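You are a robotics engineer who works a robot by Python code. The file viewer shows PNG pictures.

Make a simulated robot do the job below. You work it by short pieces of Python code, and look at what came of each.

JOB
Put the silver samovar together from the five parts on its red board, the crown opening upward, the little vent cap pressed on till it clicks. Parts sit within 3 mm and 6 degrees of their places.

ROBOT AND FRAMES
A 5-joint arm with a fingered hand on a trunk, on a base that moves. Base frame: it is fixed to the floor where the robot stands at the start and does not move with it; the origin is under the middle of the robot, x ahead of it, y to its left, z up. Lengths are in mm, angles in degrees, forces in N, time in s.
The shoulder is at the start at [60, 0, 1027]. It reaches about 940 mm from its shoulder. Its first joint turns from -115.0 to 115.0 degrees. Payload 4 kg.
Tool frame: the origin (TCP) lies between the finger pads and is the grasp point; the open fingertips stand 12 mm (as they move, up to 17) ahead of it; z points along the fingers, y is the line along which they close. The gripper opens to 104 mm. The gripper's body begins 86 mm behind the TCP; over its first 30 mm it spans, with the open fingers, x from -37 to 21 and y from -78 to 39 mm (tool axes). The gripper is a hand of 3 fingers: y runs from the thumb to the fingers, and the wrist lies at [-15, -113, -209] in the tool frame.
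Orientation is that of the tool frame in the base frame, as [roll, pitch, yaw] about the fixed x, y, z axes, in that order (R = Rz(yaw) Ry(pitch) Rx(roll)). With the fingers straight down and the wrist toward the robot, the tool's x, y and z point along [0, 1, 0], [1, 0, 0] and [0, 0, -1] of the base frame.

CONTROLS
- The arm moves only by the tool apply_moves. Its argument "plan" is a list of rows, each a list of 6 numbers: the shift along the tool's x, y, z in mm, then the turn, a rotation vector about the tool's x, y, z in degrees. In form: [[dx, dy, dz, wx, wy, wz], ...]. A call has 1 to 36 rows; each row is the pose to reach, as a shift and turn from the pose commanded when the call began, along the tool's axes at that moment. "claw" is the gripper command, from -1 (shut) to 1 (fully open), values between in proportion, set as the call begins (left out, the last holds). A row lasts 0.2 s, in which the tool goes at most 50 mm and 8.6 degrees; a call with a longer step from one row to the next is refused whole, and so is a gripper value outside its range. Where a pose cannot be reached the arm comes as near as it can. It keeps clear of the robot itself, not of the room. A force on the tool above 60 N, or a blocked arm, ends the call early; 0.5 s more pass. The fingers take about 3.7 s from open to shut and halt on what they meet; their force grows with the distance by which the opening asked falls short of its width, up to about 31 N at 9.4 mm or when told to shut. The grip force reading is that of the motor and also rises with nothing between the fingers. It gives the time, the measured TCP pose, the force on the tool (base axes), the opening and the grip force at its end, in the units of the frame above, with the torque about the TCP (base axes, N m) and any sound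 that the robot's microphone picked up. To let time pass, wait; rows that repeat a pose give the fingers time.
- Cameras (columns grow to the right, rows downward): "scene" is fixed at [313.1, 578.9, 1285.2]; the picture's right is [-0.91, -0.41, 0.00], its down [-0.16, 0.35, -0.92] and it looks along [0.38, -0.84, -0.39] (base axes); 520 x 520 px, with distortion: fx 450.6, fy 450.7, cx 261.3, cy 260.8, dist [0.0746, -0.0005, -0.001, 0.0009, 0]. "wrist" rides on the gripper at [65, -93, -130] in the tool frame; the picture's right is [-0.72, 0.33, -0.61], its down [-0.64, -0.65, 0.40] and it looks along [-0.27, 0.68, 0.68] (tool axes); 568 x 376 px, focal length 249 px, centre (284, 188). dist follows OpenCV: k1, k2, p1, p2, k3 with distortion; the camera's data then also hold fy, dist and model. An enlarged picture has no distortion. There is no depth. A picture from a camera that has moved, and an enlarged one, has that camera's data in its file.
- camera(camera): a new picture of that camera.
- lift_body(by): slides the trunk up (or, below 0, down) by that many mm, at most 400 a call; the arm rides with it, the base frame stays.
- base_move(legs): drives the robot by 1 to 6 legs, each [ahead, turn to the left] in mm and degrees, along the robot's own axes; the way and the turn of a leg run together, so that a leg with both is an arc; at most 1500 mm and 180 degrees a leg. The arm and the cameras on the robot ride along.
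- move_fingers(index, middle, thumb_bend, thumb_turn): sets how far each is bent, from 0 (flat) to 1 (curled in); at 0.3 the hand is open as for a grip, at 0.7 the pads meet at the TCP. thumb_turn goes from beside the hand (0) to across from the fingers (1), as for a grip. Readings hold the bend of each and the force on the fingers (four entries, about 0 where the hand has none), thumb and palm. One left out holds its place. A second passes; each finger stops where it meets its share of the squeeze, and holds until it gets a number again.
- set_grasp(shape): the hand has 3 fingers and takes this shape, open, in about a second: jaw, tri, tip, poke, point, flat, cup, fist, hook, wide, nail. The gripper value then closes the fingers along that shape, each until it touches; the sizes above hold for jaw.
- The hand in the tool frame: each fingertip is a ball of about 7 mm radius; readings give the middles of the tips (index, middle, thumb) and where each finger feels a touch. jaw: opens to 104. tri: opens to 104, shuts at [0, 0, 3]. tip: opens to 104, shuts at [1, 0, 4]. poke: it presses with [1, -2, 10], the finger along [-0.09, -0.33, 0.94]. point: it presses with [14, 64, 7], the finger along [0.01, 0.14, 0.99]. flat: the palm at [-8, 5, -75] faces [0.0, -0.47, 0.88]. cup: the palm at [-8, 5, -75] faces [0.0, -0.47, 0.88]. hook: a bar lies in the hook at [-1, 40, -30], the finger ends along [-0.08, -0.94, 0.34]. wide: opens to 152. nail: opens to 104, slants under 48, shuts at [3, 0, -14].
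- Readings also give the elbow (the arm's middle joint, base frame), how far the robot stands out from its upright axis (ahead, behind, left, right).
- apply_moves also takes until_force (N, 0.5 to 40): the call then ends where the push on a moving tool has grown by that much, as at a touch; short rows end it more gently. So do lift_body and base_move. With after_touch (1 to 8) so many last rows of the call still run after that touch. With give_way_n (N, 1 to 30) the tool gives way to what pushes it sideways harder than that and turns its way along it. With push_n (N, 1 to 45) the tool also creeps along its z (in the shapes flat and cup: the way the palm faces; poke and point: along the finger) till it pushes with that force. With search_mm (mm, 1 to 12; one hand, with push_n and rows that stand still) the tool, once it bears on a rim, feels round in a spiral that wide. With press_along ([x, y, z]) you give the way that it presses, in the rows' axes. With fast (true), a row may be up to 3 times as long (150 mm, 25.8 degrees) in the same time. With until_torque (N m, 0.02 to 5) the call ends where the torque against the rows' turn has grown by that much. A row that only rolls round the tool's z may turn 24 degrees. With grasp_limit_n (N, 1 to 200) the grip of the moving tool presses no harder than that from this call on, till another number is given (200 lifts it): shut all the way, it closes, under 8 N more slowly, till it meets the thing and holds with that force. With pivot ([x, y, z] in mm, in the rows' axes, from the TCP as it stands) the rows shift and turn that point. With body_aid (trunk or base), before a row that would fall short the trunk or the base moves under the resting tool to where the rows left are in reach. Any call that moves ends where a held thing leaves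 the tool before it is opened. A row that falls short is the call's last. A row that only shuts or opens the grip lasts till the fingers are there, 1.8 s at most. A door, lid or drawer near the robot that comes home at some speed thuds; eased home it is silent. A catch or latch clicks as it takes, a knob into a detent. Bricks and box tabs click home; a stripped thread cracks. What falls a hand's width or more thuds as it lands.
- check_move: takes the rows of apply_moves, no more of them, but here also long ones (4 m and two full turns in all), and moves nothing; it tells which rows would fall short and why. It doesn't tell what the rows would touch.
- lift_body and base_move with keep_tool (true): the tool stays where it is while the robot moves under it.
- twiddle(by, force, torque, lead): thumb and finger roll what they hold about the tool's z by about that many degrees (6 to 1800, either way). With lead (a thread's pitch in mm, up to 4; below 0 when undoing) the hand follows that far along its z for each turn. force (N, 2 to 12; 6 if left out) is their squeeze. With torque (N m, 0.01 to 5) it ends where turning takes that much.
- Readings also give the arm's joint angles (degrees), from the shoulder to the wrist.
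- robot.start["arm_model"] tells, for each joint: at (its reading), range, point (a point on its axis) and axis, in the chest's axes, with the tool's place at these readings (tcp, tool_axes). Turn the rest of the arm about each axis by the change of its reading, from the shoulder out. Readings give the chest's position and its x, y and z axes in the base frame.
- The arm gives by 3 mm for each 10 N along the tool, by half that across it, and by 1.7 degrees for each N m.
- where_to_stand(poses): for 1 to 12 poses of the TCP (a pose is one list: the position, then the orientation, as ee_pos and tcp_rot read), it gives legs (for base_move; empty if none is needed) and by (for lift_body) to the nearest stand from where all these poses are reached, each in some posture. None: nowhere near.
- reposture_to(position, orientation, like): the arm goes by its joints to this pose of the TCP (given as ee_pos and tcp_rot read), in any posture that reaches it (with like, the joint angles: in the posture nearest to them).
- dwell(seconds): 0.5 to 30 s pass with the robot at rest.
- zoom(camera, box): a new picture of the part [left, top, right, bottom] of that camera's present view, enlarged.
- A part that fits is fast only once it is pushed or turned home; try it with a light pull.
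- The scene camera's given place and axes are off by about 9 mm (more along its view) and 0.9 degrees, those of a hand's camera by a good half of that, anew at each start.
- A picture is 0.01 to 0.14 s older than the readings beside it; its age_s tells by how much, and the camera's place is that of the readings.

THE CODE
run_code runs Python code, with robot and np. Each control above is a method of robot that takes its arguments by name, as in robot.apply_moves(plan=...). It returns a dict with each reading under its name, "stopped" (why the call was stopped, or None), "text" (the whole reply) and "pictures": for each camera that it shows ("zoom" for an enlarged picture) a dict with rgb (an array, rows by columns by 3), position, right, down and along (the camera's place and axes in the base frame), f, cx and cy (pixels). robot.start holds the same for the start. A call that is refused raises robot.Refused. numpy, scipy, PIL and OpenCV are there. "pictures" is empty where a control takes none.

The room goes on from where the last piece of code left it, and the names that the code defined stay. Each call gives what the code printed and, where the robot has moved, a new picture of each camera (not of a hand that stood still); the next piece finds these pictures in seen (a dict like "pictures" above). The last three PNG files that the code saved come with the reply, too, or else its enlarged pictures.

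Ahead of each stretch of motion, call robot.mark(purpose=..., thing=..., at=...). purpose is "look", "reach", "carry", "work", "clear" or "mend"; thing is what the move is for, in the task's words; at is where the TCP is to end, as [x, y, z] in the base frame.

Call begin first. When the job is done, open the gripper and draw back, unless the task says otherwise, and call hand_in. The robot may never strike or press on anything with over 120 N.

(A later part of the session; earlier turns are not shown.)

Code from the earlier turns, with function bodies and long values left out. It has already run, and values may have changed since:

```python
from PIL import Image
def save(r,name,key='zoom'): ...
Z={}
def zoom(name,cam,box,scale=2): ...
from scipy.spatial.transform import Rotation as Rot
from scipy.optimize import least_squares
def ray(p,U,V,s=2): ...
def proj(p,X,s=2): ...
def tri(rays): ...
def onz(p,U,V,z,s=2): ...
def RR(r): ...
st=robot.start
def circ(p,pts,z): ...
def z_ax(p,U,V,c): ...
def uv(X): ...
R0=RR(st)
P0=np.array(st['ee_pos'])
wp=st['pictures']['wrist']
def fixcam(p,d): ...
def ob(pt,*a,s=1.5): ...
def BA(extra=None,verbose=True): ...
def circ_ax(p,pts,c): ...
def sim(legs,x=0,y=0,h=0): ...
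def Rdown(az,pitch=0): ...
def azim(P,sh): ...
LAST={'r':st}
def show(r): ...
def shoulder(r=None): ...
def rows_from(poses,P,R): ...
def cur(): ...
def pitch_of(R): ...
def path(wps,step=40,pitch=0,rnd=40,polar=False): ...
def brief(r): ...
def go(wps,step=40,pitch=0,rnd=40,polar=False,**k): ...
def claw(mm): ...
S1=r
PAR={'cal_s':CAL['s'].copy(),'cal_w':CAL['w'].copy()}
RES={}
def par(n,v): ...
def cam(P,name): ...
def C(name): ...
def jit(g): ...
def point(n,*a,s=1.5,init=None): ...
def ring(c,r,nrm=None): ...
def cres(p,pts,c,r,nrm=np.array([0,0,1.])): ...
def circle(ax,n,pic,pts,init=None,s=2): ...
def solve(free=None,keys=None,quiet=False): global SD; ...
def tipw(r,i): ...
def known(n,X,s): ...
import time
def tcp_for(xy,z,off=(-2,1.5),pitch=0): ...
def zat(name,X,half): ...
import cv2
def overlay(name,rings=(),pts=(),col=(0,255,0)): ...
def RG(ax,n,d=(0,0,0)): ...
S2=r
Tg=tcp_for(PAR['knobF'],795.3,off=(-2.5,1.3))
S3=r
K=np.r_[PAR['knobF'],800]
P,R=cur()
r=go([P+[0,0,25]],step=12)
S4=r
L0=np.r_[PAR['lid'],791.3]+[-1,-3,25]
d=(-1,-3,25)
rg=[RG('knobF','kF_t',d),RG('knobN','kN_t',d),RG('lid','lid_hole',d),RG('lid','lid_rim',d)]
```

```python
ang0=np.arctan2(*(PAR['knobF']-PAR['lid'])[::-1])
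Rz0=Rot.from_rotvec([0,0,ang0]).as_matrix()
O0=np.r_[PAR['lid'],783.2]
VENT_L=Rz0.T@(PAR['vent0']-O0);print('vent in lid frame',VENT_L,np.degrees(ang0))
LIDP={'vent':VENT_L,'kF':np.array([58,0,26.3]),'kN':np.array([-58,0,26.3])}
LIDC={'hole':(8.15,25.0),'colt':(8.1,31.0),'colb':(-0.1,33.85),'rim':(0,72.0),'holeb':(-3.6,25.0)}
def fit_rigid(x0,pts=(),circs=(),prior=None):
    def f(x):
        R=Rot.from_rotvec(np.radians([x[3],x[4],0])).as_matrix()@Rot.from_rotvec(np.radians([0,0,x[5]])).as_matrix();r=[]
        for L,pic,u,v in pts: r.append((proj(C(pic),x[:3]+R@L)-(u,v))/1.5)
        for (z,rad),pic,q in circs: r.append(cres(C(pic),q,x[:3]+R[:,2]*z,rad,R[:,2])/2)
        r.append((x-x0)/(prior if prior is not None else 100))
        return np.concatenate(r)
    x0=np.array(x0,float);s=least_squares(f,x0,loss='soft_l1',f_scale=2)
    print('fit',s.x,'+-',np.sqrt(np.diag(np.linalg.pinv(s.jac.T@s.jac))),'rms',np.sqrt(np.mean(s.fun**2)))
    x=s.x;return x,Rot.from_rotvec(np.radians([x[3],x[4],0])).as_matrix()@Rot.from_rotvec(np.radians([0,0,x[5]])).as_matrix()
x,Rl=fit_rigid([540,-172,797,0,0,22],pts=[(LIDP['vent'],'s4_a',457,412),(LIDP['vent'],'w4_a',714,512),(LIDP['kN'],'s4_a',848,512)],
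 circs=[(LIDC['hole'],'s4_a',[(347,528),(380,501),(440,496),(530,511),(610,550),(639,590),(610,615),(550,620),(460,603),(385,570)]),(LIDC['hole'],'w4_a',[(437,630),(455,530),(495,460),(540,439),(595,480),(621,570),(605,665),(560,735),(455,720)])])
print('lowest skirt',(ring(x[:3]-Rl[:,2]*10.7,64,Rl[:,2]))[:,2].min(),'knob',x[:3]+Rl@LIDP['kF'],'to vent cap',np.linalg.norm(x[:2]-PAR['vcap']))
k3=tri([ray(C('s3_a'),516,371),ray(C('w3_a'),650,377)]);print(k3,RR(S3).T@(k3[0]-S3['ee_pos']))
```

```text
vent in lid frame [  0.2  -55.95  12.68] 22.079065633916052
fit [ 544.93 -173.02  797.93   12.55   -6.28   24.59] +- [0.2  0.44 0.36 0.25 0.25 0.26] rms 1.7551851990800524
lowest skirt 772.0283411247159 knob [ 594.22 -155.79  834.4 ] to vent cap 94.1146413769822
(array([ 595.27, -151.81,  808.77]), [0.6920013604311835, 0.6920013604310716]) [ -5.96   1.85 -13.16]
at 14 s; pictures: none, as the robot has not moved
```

```python
robot.mark(purpose='mend',thing='samovar lid',at=[542,-173,797])
P,R=cur()
r=go([[595.3,-144.5,797]],step=8)
r=brief(robot.apply_moves(plan=[[0]*6],claw=claw(28)))
S5=r
L0=np.r_[PAR['lid'],791.3]
zat('s5_a',L0,85);zat('w5_a',L0,60)
rg=[RG('knobF','kF_t'),RG('knobN','kN_t'),RG('lid','lid_hole'),RG('lid','lid_rim')]
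for n in('s5_a','w5_a'): overlay(n,rg,[PAR['vent0']])
```

```text
t: 15.2 | ee_pos: [592.9, -148.0, 798.7] | tcp_rot: [-179.7, 0.3, 74.5] | force: [-0.2, 1.3, 2.4] | wrist_torque: [-0.26, 0.03, -0.09] | opening: 4.9 | grasp_force: 31.0 | finger forces: [30.2, 53.0, 0.0, 0.0, 36.1, 0.1] | fingertips: [[4.7, -1.0, -0.6], [-7.7, 13.4, 4.1], [-0.6, -8.0, 2.2]] | touch: [[3.5, 1.5, -2.2], [-6.6, 10.3, 6.1], [0.5, -5.5, 2.0]] | joint angles: [4.7, 33.5, 0.0, 114.4, 0.0, -4.7, -0.4] | joints allow a turn about the tool's z of: [0.0, 0.0] | stopped: None
t: 17.5 | ee_pos: [593.4, -151.7, 799.5] | tcp_rot: [-179.9, 0.5, 74.6] | force: [0.0, -0.4, -0.1] | mean force: [-0.04, 0.25, -0.34] | wrist_torque: [0.01, -0.01, -0.03] | opening: 33.5 | grasp_force: 0.1 | finger forces: [0.0, 0.5, 0.0, 0.1, 0.0, 0.0] | fingertips: [[5.6, 24.9, 4.7], [-10.9, 24.3, 4.4], [-1.3, -23.4, 3.2]] | touch: [-, [-9.5, 18.1, 4.1], -] | joint angles: [5.0, 33.3, 0.0, 114.5, 0.0, -4.7, -0.8] | joints allow a turn about the tool's z of: [0.0, 0.0] | stopped: None
at 18 s; pictures: scene, wrist, s5_a.png, w5_a.png
```

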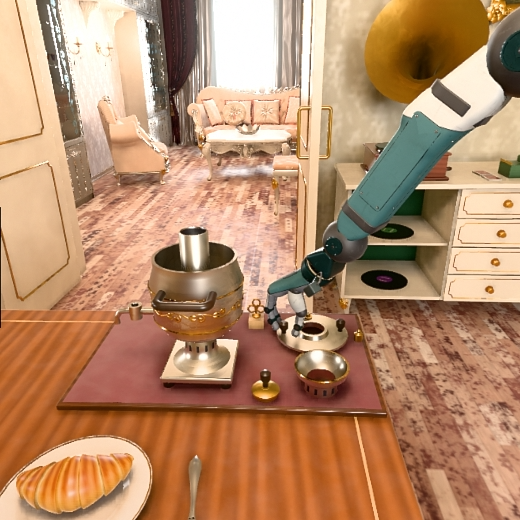

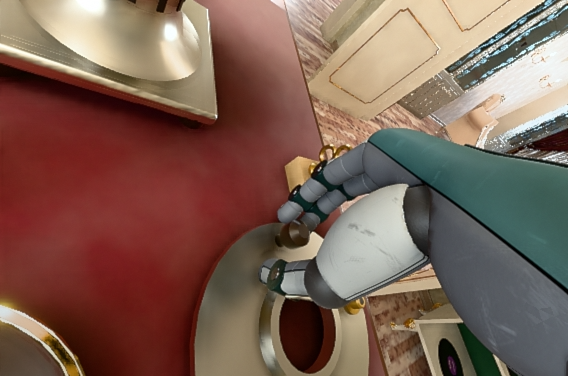

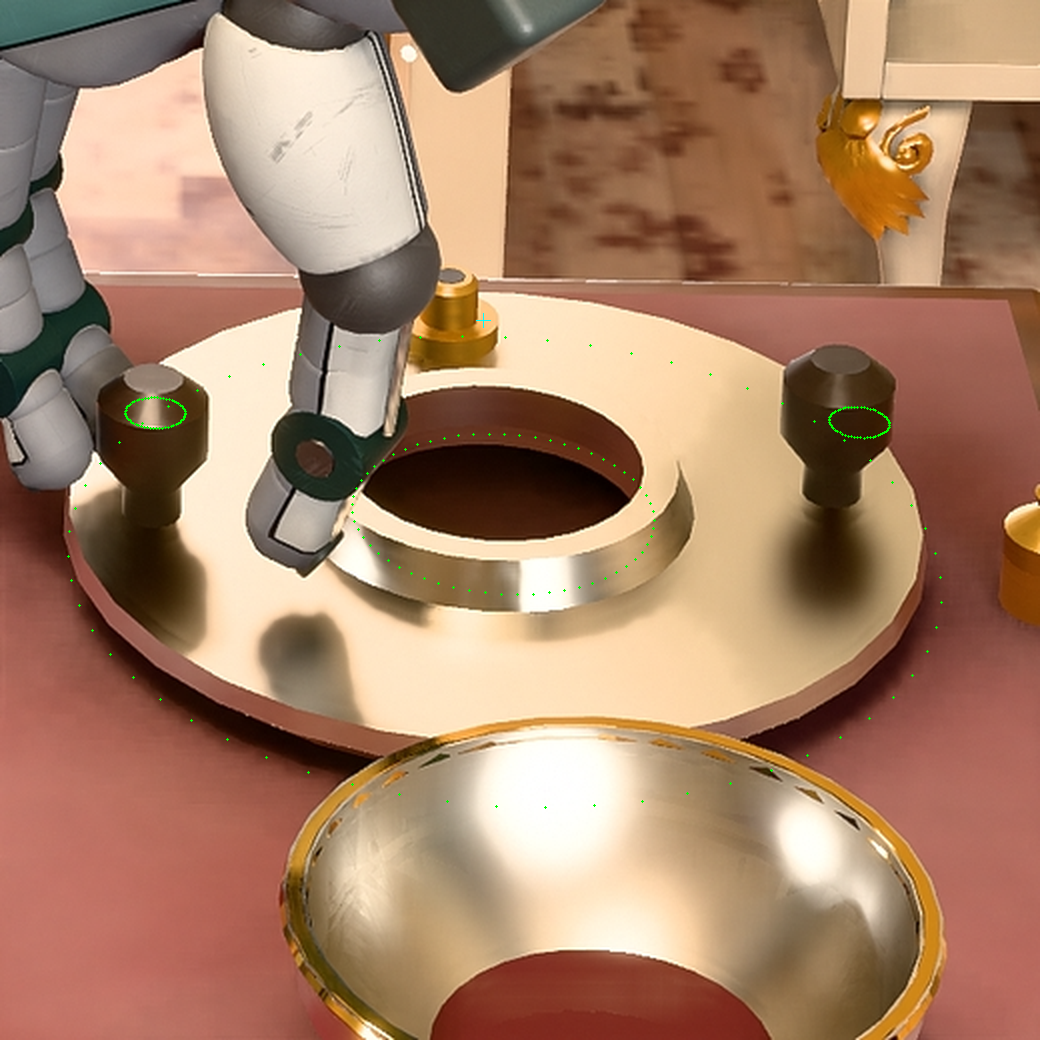

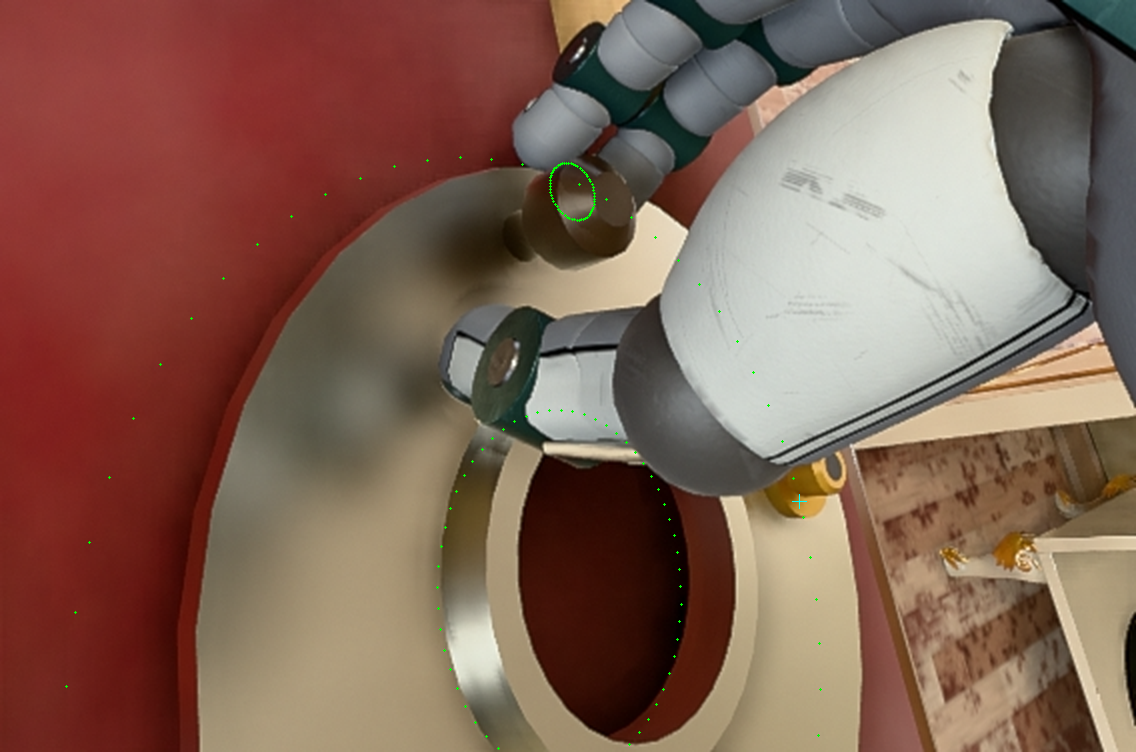

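```python
x,Rl=fit_rigid([546,-180,783.2,0,0,26],pts=[(LIDP['vent'],'s5_a',451,275),(LIDP['vent'],'w5_a',834,467),(LIDP['kN'],'s5_a',840,360),(LIDP['kF'],'s5_a',154,379)],
 circs=[(LIDC['hole'],'s5_a',[(410,402),(500,386),(590,404),(643,465),(600,520),(505,540),(420,527)]),(LIDC['hole'],'w5_a',[(519,560),(535,660),(580,725),(635,744),(700,705),(735,600),(725,515),(532,480)])],prior=np.array([99,99,.3,.1,.1,99]))
LID1=x
print(robot.check_move(plan=[[0]*6]))
print([tipw(S5,i) for i in range(3)]);print(S5['text'])
```

```text
fit [ 546.89 -181.97  784.37    0.04    0.05   26.68] +- [0.19 0.46 0.34 0.1  0.1  0.26] rms 1.6865107783400313
{'stopped': None, 'text': 'every row is in reach\nfingertips at the last pose, as now bent (base frame): [[616.0, -145.0, 793.0], [612.0, -161.0, 793.0], [573.0, -139.0, 794.0]]', 'every row is in reach': '', 'fingertips at the last pose, as now bent (base frame)': [[616.0, -145.0, 793.0], [612.0, -161.0, 793.0], [573.0, -139.0, 794.0]], 'pictures': {}}
[array([ 618.87, -152.95,  794.71]), array([ 613.92, -168.7 ,  795.15]), array([ 570.48, -146.76,  796.35])]
t: 17.5
ee_pos: [593.4, -151.7, 799.5]
tcp_rot: [-179.9, 0.5, 74.6]
force: [0.0, -0.4, -0.1]
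mean force: [-0.04, 0.25, -0.34]
wrist_torque: [0.01, -0.01, -0.03]
opening: 33.5
grasp_force: 0.1
shape: jaw
bend: [0.57, 0.58, 0.58, 1.0]
finger forces: [0.0, 0.5, 0.0, 0.1, 0.0, 0.0]
fingertips: [[5.6, 24.9, 4.7], [-10.9, 24.3, 4.4], [-1.3, -23.4, 3.2]]
touch: [-, [-9.5, 18.1, 4.1], -]
joint angles: [5.0, 33.3, 0.0, 114.5, 0.0, -4.7, -0.8]
elbow: [269.0, -69.1, 1288.5]
joints allow a turn about the tool's z of: [0.0, 0.0]
trunk travel left (down, up): [-540.0, 450.0]
robot x, y, heading: [-2.5, -2.0, -11.1]
stands out: [671.0, 286.0, 326.0, 326.0]
chest position: [0.3, 0.3, 1025.5]
chest axes: [[0.9811, -0.1937, -0.0001], [0.1937, 0.9811, -0.0001], [0.0001, 0.0, 1.0]]
at 18 s; pictures: scene, wrist
```

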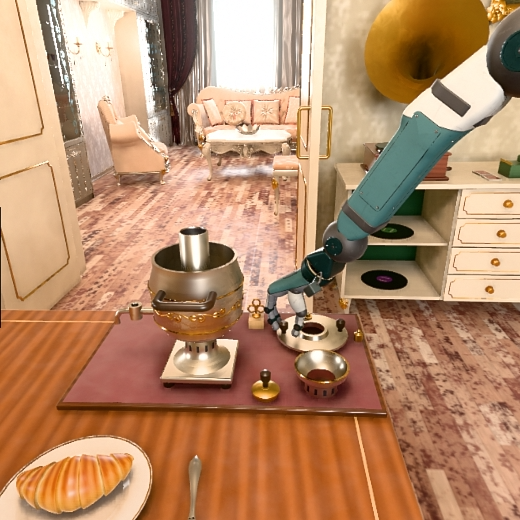

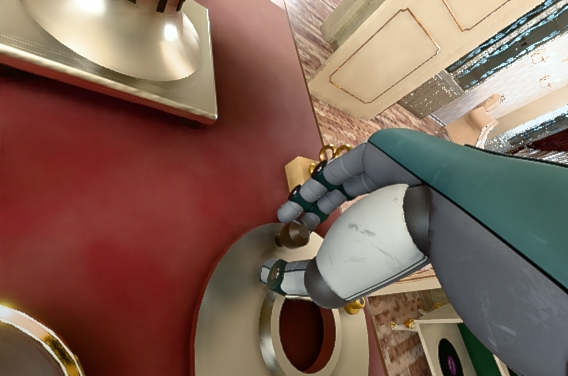

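```python
c=robot.camera(camera='wrist');print(c['text'],[k for k in c])
CAMT=R0.T@(wp['position']-P0);CAMR=R0.T@np.c_[wp['right'],wp['down'],wp['along']]
def pose_from(p):
    R=np.c_[p['right'],p['down'],p['along']]@CAMR.T;u_,_,vt=np.linalg.svd(R);R=u_@vt
    return p['position']-R@CAMT,R
for p in (Z['w4_a'],Z['w5_a'],seen['wrist'],c['pictures']['wrist']):
    P,R=pose_from(p);print(P,Rot.from_matrix(R).as_euler('xyz',degrees=True))
zat('s6_a',L0,85);zat('w6_a',L0+[5,-12,0],60)
```

```text
taken ['stopped', 'text', 'taken', 'pictures']
[ 594.9  -145.69  817.21] [-179.76    0.08   74.34]
[ 591.8  -151.13  797.24] [-179.76    0.55   74.35]
[ 591.8  -151.13  797.24] [-179.76    0.55   74.35]
[ 591.8  -151.13  797.24] [-179.76    0.55   74.35]
at 18 s; pictures: s6_a.png, w6_a.png
```

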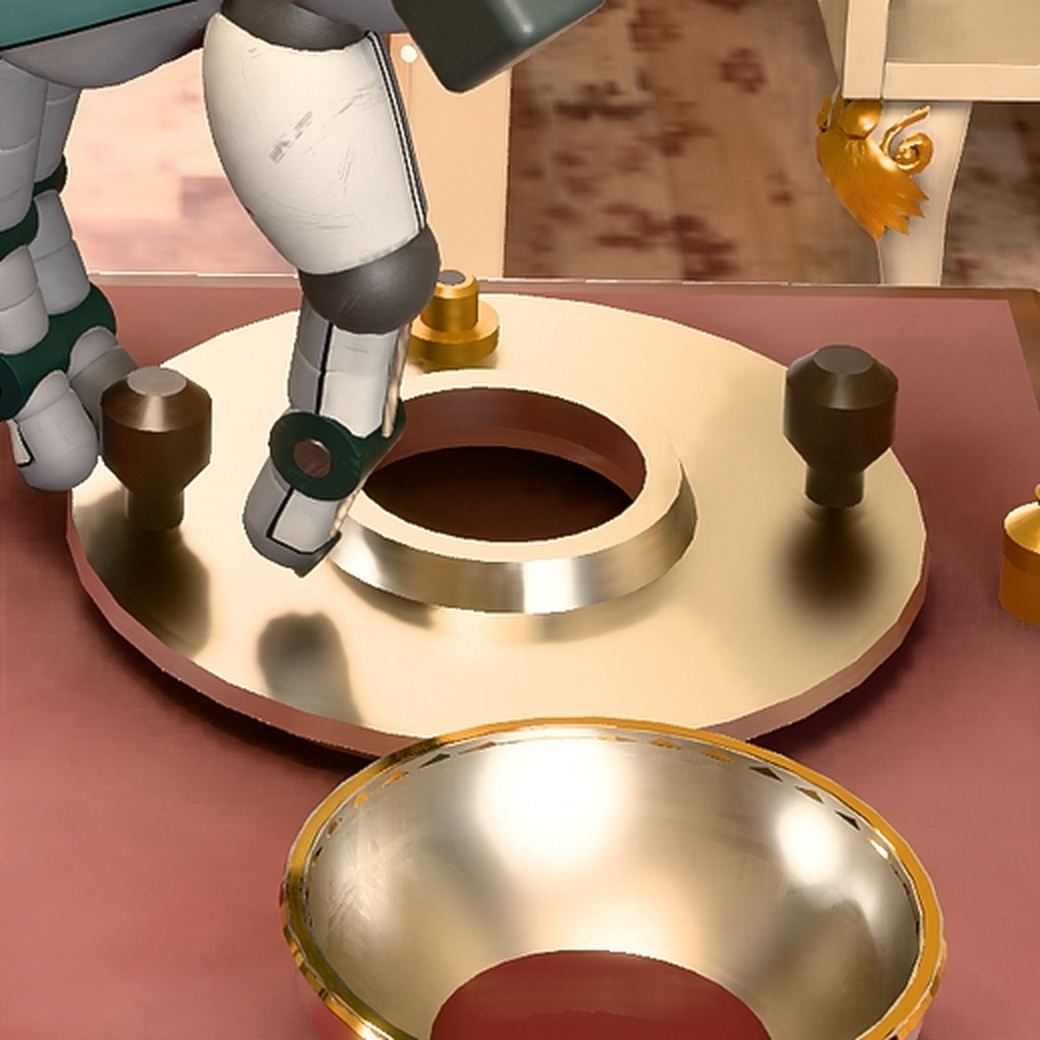

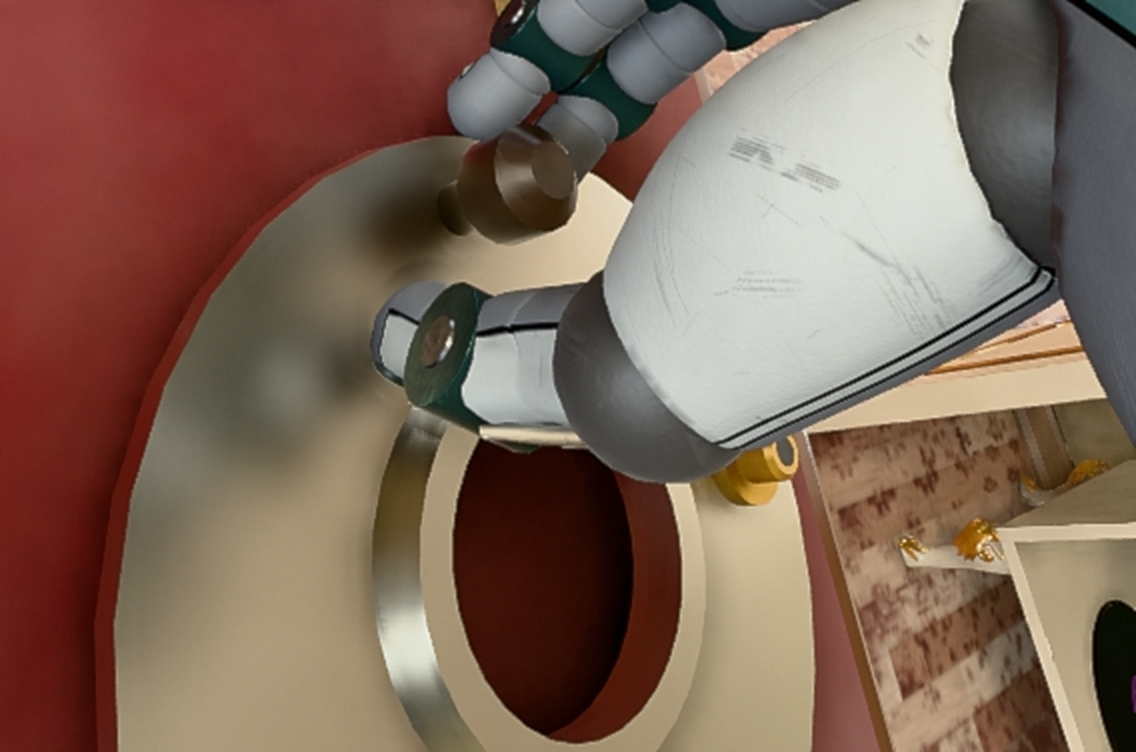

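```python
for r_,n in((st,'w_all'),(S1,'w1_all'),(S2,'w2_a'),(S3,'w3_a'),(S4,'w4_a'),(S5,'w5_a')):
    print(RR(r_).T@(Z[n]['position']-r_['ee_pos']),np.degrees(Rot.from_matrix(RR(r_).T@pose_from(Z[n])[1]).as_rotvec()))
FK='fingertips at the last pose, as now bent (base frame)'
for row in ([1000,0,0,0,0,0],[-1000,0,0,0,0,0],[0,0,-1000,0,0,0],[0,0,1000,0,0,0],[0,0,0,0,0,180],[0,0,0,180,0,0]):
    c=robot.check_move(plan=[row]);print(row,c['text'])
```

```text
[  64.57  -93.68 -131.79] [0. 0. 0.]
[  65.95  -91.97 -129.32] [0.03 0.09 0.02]
[  64.72  -93.87 -129.32] [0.08 0.09 0.15]
[  64.38  -94.13 -128.38] [0.16 0.11 0.13]
[  64.    -93.32 -130.14] [ 0.14 -0.08 -0.04]
[  65.25  -94.75 -129.71] [ 0.15 -0.05  0.25]
[1000, 0, 0, 0, 0, 0] would fall short: row 1 (row 1: the arm can't take that pose from this posture; short by 980.0 mm and 1.0 degrees; no clear posture reaches the last pose from here; with body_aid the robot looks for a place from which the rows are in reach)
fingertips at the last pose, as now bent (base frame): [[885.0, 819.0, 794.0], [880.0, 802.0, 794.0], [842.0, 825.0, 795.0]]
[-1000, 0, 0, 0, 0, 0] would fall short: row 1 (row 1: the arm can't take that pose from this posture; short by 978.0 mm and 1.0 degrees; no clear posture reaches the last pose from here; with body_aid the robot looks for a place from which the rows are in reach)
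fingertips at the last pose, as now bent (base frame): [[348.0, -1108.0, 792.0], [343.0, -1124.0, 792.0], [305.0, -1102.0, 793.0]]
[0, 0, -1000, 0, 0, 0] would fall short: row 1 (row 1: the arm is stretched; short by 436.0 mm and 0.0 degrees; the last pose is in reach with the trunk moved by 450.0 mm; with body_aid the robot looks for a place from which the rows are in reach)
fingertips at the last pose, as now bent (base frame): [[616.0, -146.0, 1793.0], [612.0, -162.0, 1793.0], [573.0, -140.0, 1794.0]]
[0, 0, 1000, 0, 0, 0] would fall short: row 1 (row 1: the arm would meet the robot's body; short by 509.0 mm and 0.0 degrees; no clear posture reaches the last pose from here; with body_aid the robot looks for a place from which the rows are in reach)
fingertips at the last pose, as now bent (base frame): [[616.0, -143.0, -207.0], [612.0, -160.0, -207.0], [573.0, -138.0, -206.0]]
[0, 0, 0, 0, 0, 180] would fall short: row 1 (row 1: the arm can't take that pose from this posture; short by 6.0 mm and 178.0 degrees; no clear posture reaches the last pose from here; with body_aid the robot looks for a place from which the rows are in reach)
fingertips at the last pose, as now bent (base frame): [[573.0, -145.0, 793.0], [577.0, -128.0, 793.0], [616.0, -151.0, 794.0]]
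[0, 0, 0, 180, 0, 0] would fall short: row 1 (row 1: the arm is stretched; short by 1.0 mm and 114.0 degrees; no clear posture reaches the last pose from here; with body_aid the robot looks for a place from which the rows are in reach)
fingertips at the last pose, as now bent (base frame): [[576.0, -133.0, 801.0], [571.0, -150.0, 801.0], [616.0, -151.0, 800.0]]
at 18 s; pictures: scene, wrist
```

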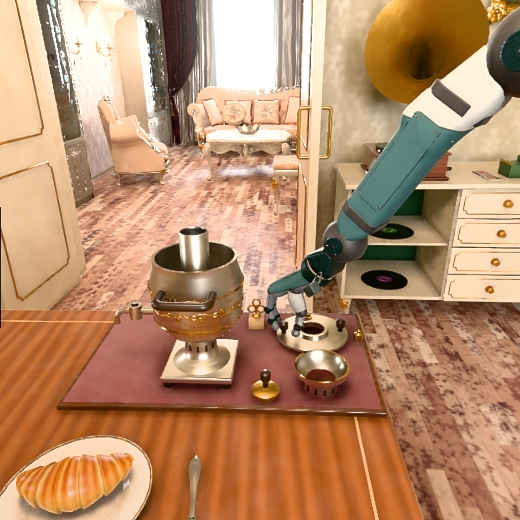

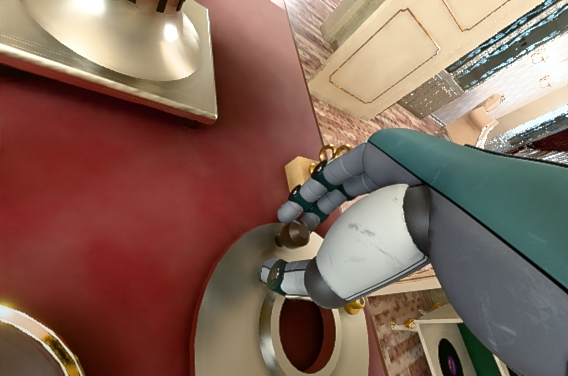

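```python
_rng=np.random.default_rng(0)
def cmd():
    rows=[[900.3,0,0,0,0,0],[-900.1,.4,.2,180,0,0],[.3,900.6,.5,0,180,0],[.6,-900.4,.7,0,0,180],[.2,.7,900.2,0,0,0],[.8,.2,-900.5,0,0,180]]
    Y=np.array([robot.check_move(plan=[w])[FK] for w in rows])
    P,R=np.array(LAST['r']['ee_pos']),RR(LAST['r'])
    Q=[Rot.from_rotvec(np.radians(w[3:])).as_matrix() for w in rows]
    def f(x):
        Rm=R@Rot.from_rotvec(x[3:6]).as_matrix();T=x[6:].reshape(3,3)
        return np.concatenate([(x[:3]+(np.array(w[:3])+T@q.T)@Rm.T-y).ravel() for w,q,y in zip(rows,Q,Y)])
    s=least_squares(f,np.r_[P,0,0,0,np.ravel(LAST['r']['fingertips'])])
    return s.x[:3],R@Rot.from_rotvec(s.x[3:6]).as_matrix()
cur=cmd
t0=time.time();P,R=cmd();print(P,Rot.from_matrix(R).as_euler('xyz',degrees=True),time.time()-t0)
def jit(g):
    par('j_'+g,np.zeros(6));RES['j_'+g]=lambda P:P['j_'+g]/[.6,.6,.6,.08,.08,.08]
lc=np.array([546.8,-182.8])
Tg=tcp_for(lc,812,off=(-1,0))
r=go([P+[0,-3,38],Tg+[0,0,23],Tg],step=25,rnd=18,claw=claw(78))
print('aim',Tg)
S7=r
L0=np.r_[lc,795]
zat('s7_a',L0,75);zat('w7_a',L0,62)
d=np.r_[lc-PAR['lid'],0]
rg=[RG('lid','lid_hole',d),RG('lid','lid_rim',d)]
for n in('s7_a','w7_a'): overlay(n,rg,[tipw(r,i) for i in range(3)])
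```

```text
[ 594.39 -144.66  796.95] [-180.     -0.05   74.44] 3.0693798065185547
t: 19.8 | ee_pos: [547.4, -183.3, 811.4] | tcp_rot: [-179.9, 0.2, 69.2] | force: [0.5, -0.3, 0.4] | wrist_torque: [-0.01, 0.01, -0.03] | opening: 77.7 | grasp_force: 0.1 | finger forces: [0.0, 0.0, 0.1, 0.0, 0.0, 0.0] | fingertips: [[5.5, 45.8, 5.0], [-11.1, 45.9, 4.3], [-0.9, -47.0, 2.9]] | joint angles: [9.9, 28.1, 0.0, 121.5, 0.0, -6.6, -0.2] | joints allow a turn about the tool's z of: [0.0, 0.0] | stopped: None
aim [ 547.16 -181.87  812.  ]
at 20 s; pictures: scene, wrist, s7_a.png, w7_a.png
```

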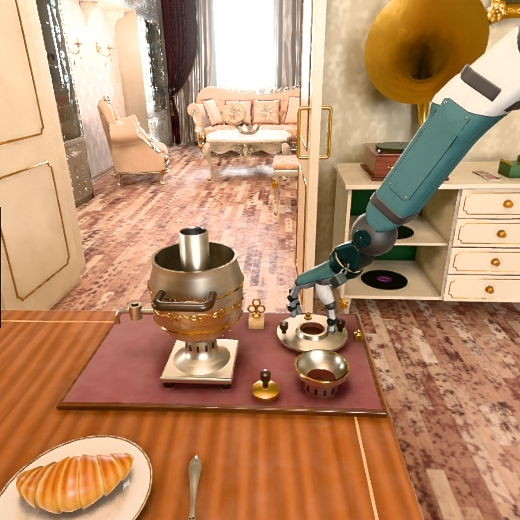

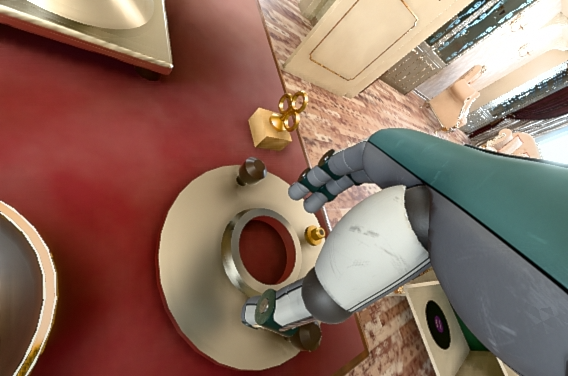

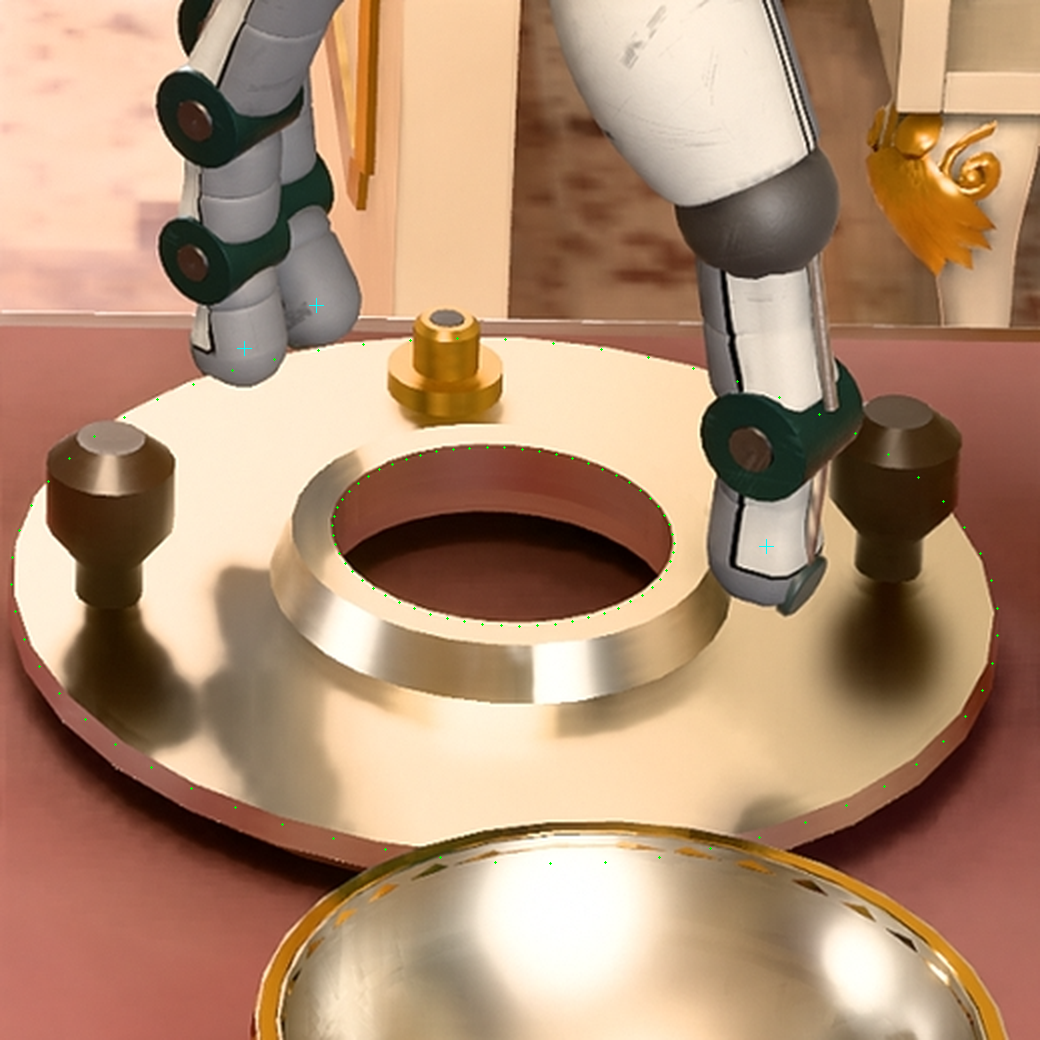

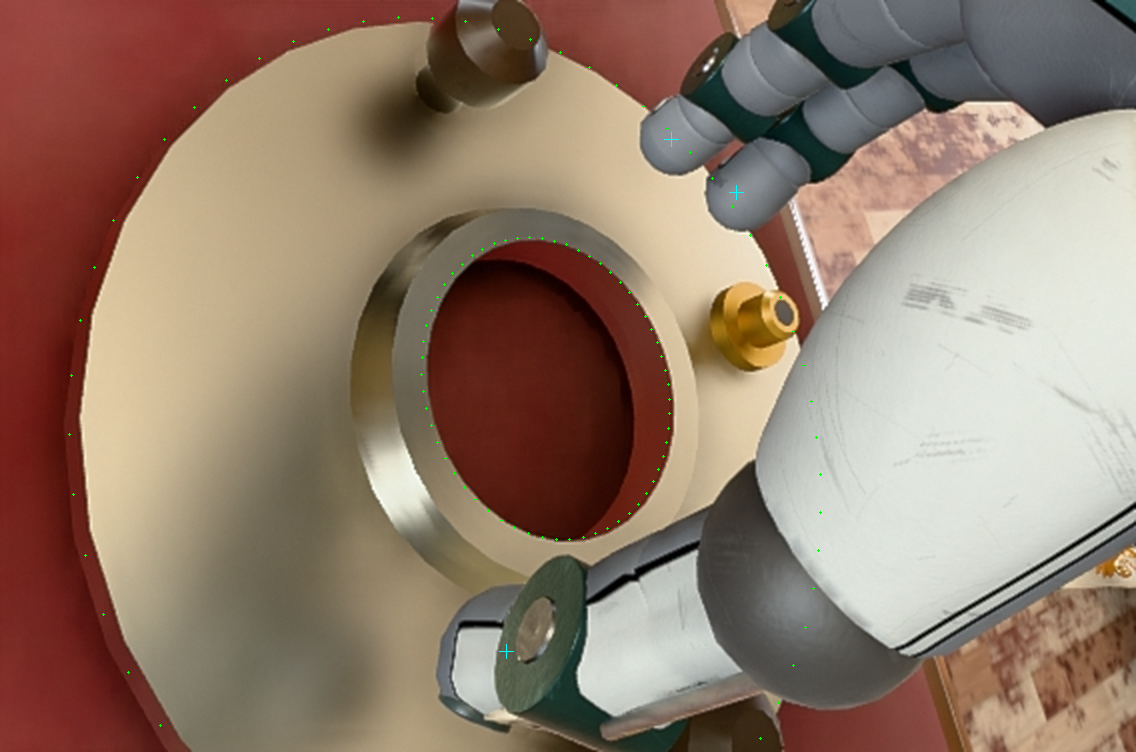

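```python
zat('w7_key',[671.5,-179.5,812],35)
zat('w7_vent',[572,-233.5,790],14);zat('s7_vent',[572,-233.5,790],20)
lc=np.array([546.7,-183.4])
Tg=tcp_for(lc,794.0,off=(-2.2,0))
r=go([Tg],step=8,pitch=-0.5,until_force=3)
r=brief(robot.apply_moves(plan=[[0]*6],claw=-1,grasp_limit_n=20))
S8=r
zat('s8_a',L0,60);zat('w8_a',L0,55)
d=np.r_[lc-PAR['lid'],0]
rg=[RG('lid','lid_hole',d),RG('lid','lid_rim',d)]
for n in('s8_a','w8_a'): overlay(n,rg,[tipw(r,i) for i in range(3)])
overlay('w7_key')
```

```text
t: 21.9 | ee_pos: [547.8, -181.9, 795.5] | tcp_rot: [179.6, 0.0, 69.0] | force: [-0.1, -0.1, 0.8] | wrist_torque: [-0.04, -0.06, -0.03] | opening: 77.6 | grasp_force: 0.1 | finger forces: [0.0, 1.0, 0.1, 0.0, 0.0, 0.1] | fingertips: [[5.5, 45.8, 5.0], [-11.1, 45.9, 4.3], [-0.9, -47.0, 2.9]] | touch: [-, [-7.9, 47.6, 12.2], -] | joint angles: [9.7, 30.4, 0.0, 121.8, 0.0, -9.7, 0.1] | joints allow a turn about the tool's z of: [0.0, 0.0] | stopped in row 5: the force on the tool changed by as much as was asked; the commanded pose now lies on the row's line, as far along as the tool got | stopped: stopped in row 5: the force on the tool changed by as much as was asked; the commanded pose now lies on the row's line, as far along as the tool got
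t: 23.6 | ee_pos: [547.6, -181.3, 796.0] | tcp_rot: [179.5, -0.1, 69.2] | force: [-0.3, -1.1, 2.6] | mean force: [0.38, -0.3, 1.58] | wrist_torque: [0.04, 0.02, -0.01] | opening: 52.7 | grasp_force: 20.2 | finger forces: [11.4, 6.4, 0.1, 0.0, 18.2, 0.0] | fingertips: [[6.2, 33.7, 4.1], [-10.7, 34.3, 3.8], [0.6, -35.5, 2.7]] | touch: [[5.7, 29.8, 5.0], [-10.6, 30.2, 4.4], [-0.5, -31.3, 4.2]] | joint angles: [9.7, 30.3, 0.0, 121.8, 0.0, -9.5, 0.1] | joints allow a turn about the tool's z of: [0.0, 0.0] | stopped: None
at 24 s; pictures: scene, wrist, s8_a.png, w8_a.png, w7_key.png
```

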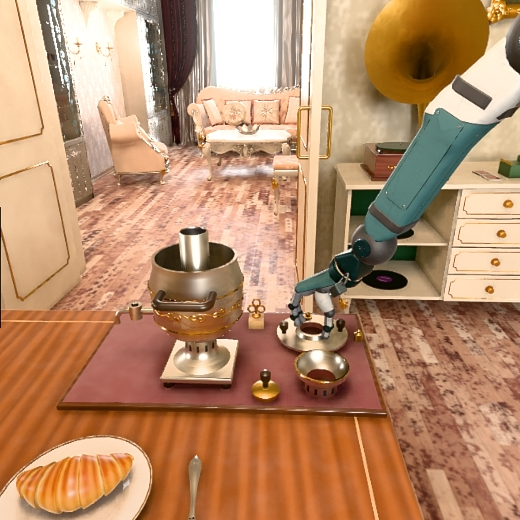

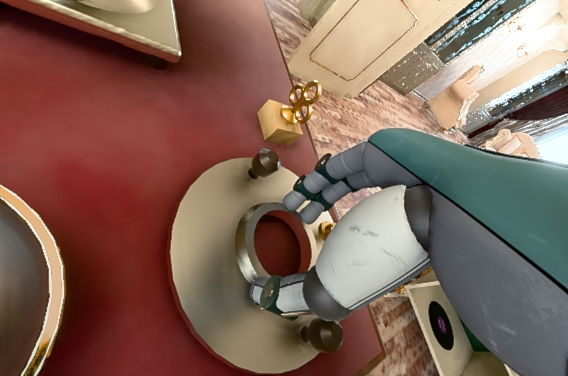

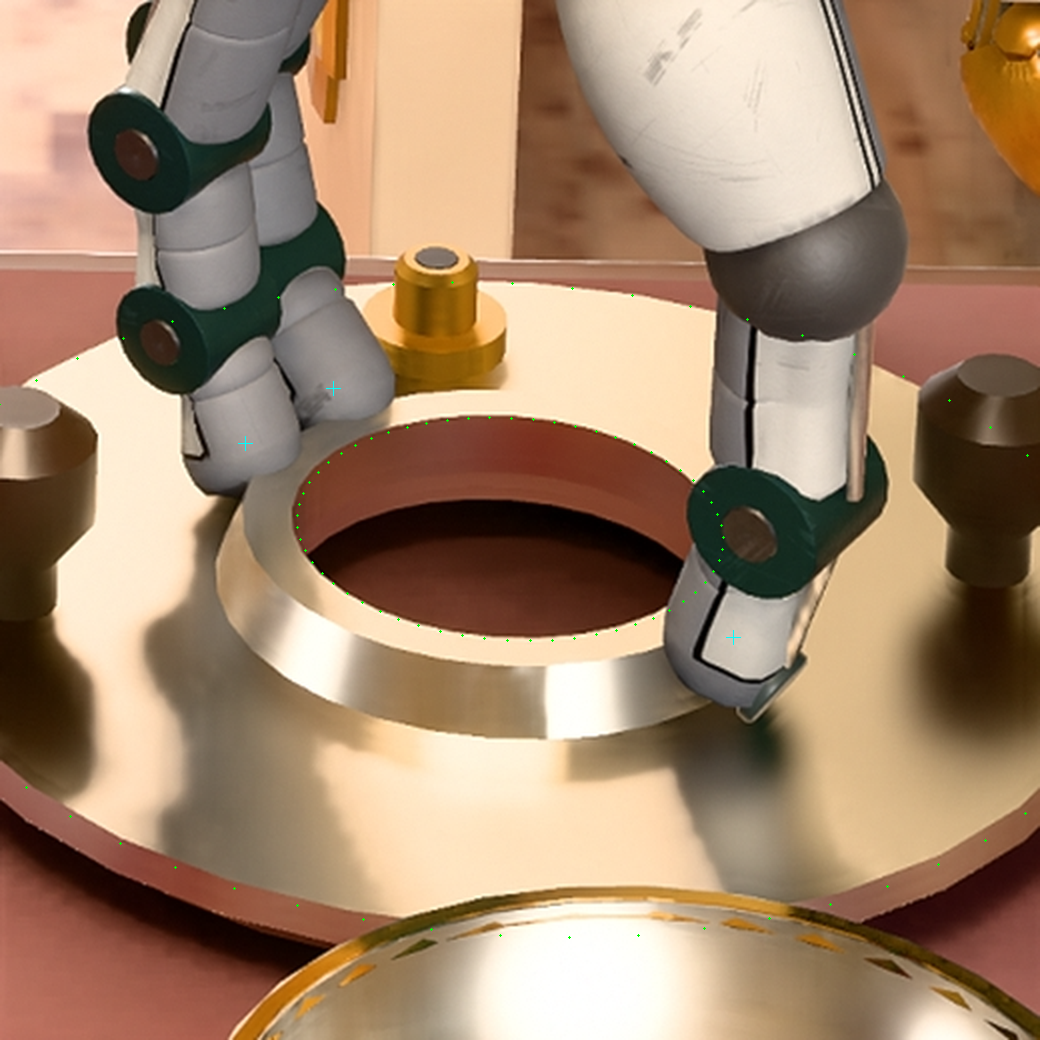

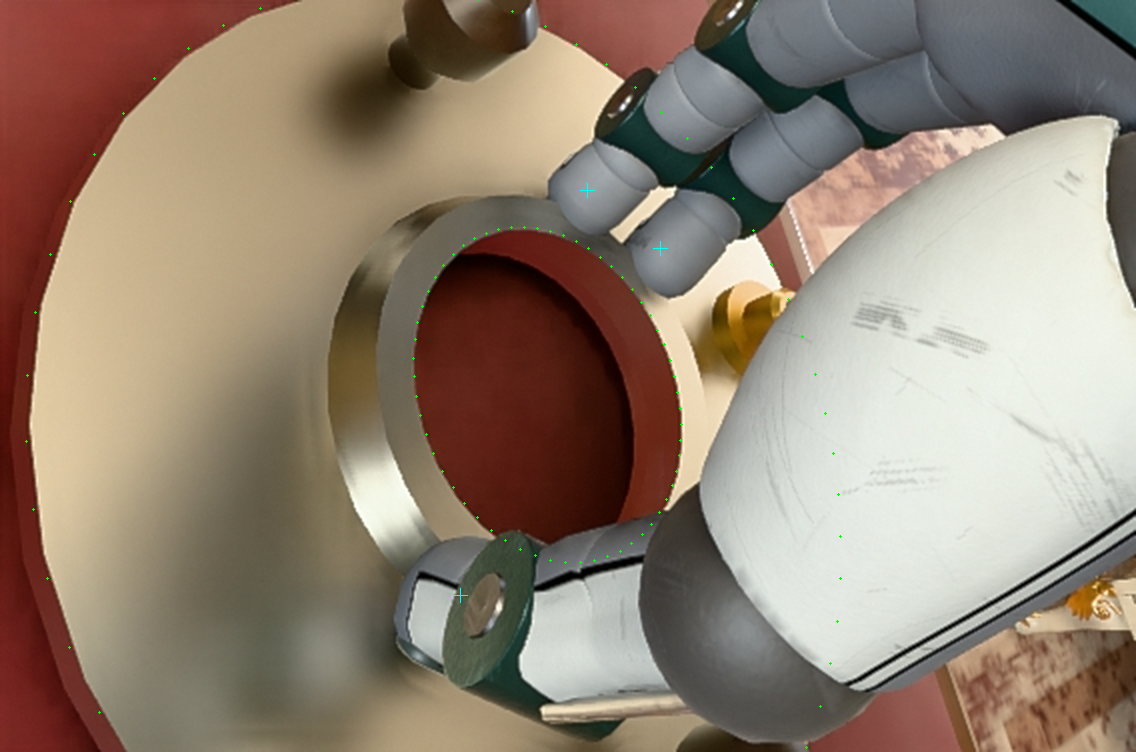

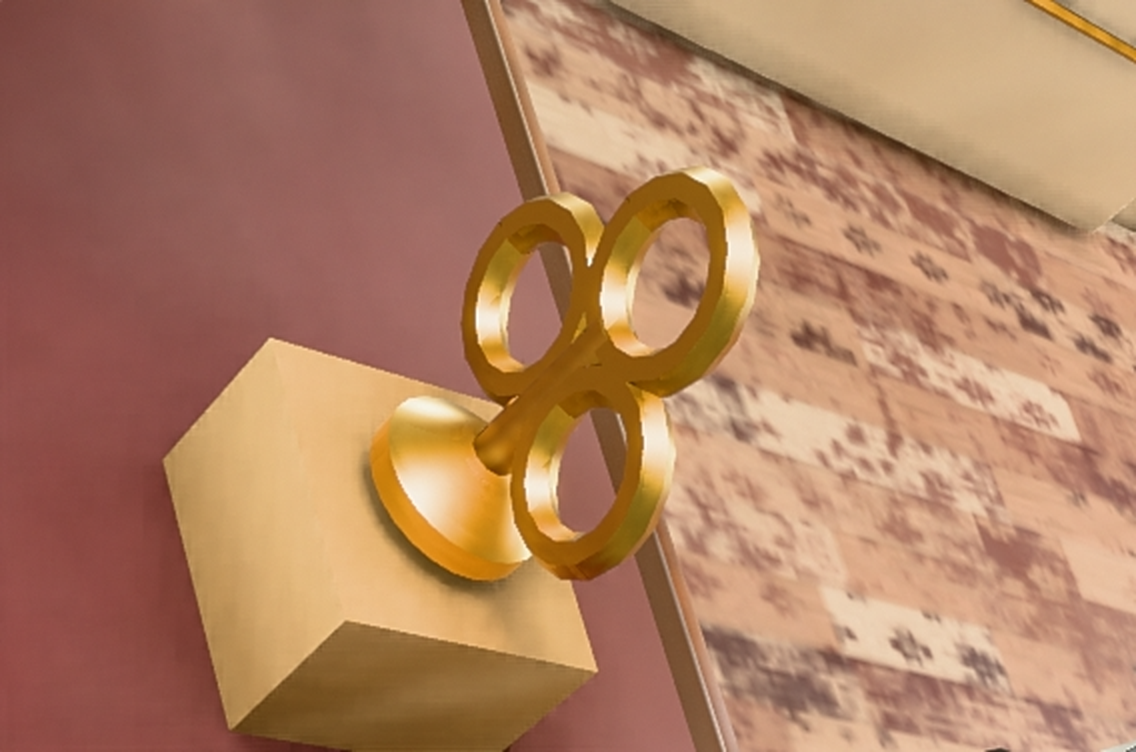

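```python
robot.mark(purpose='carry',thing='samovar lid',at=[697,1,1013])
P,R=cur()
r=go([P+[0,0,16]],step=8,pitch=-0.5)
S9=r
L0=np.r_[lc,808]
zat('s9_a',L0,80);zat('w9_a',L0,62)
d=np.r_[lc-PAR['lid'],15]
rg=[RG('lid','lid_hole',d),RG('lid','lid_rim',d)]
for n in('s9_a','w9_a'): overlay(n,rg,[tipw(r,i) for i in range(3)])
```

```text
t: 24.9 | ee_pos: [548.6, -182.7, 809.3] | tcp_rot: [179.6, -0.1, 69.0] | force: [-0.1, -0.4, -0.5] | wrist_torque: [0.02, 0.02, -0.01] | opening: 17.6 | grasp_force: 0.1 | finger forces: [0.0, 0.1, 0.0, 0.0, 0.0, 0.0] | fingertips: [[5.4, 14.7, 3.8], [-10.9, 18.1, 3.3], [0.6, -15.2, 3.2]] | joint angles: [9.7, 28.3, 0.0, 122.0, 0.0, -7.6, 0.1] | joints allow a turn about the tool's z of: [0.0, 0.0] | stopped in row 5: the held thing left the tool; the commanded pose is now the measured one | stopped: stopped in row 5: the held thing left the tool; the commanded pose is now the measured one
at 25 s; pictures: scene, wrist, s9_a.png, w9_a.png
```

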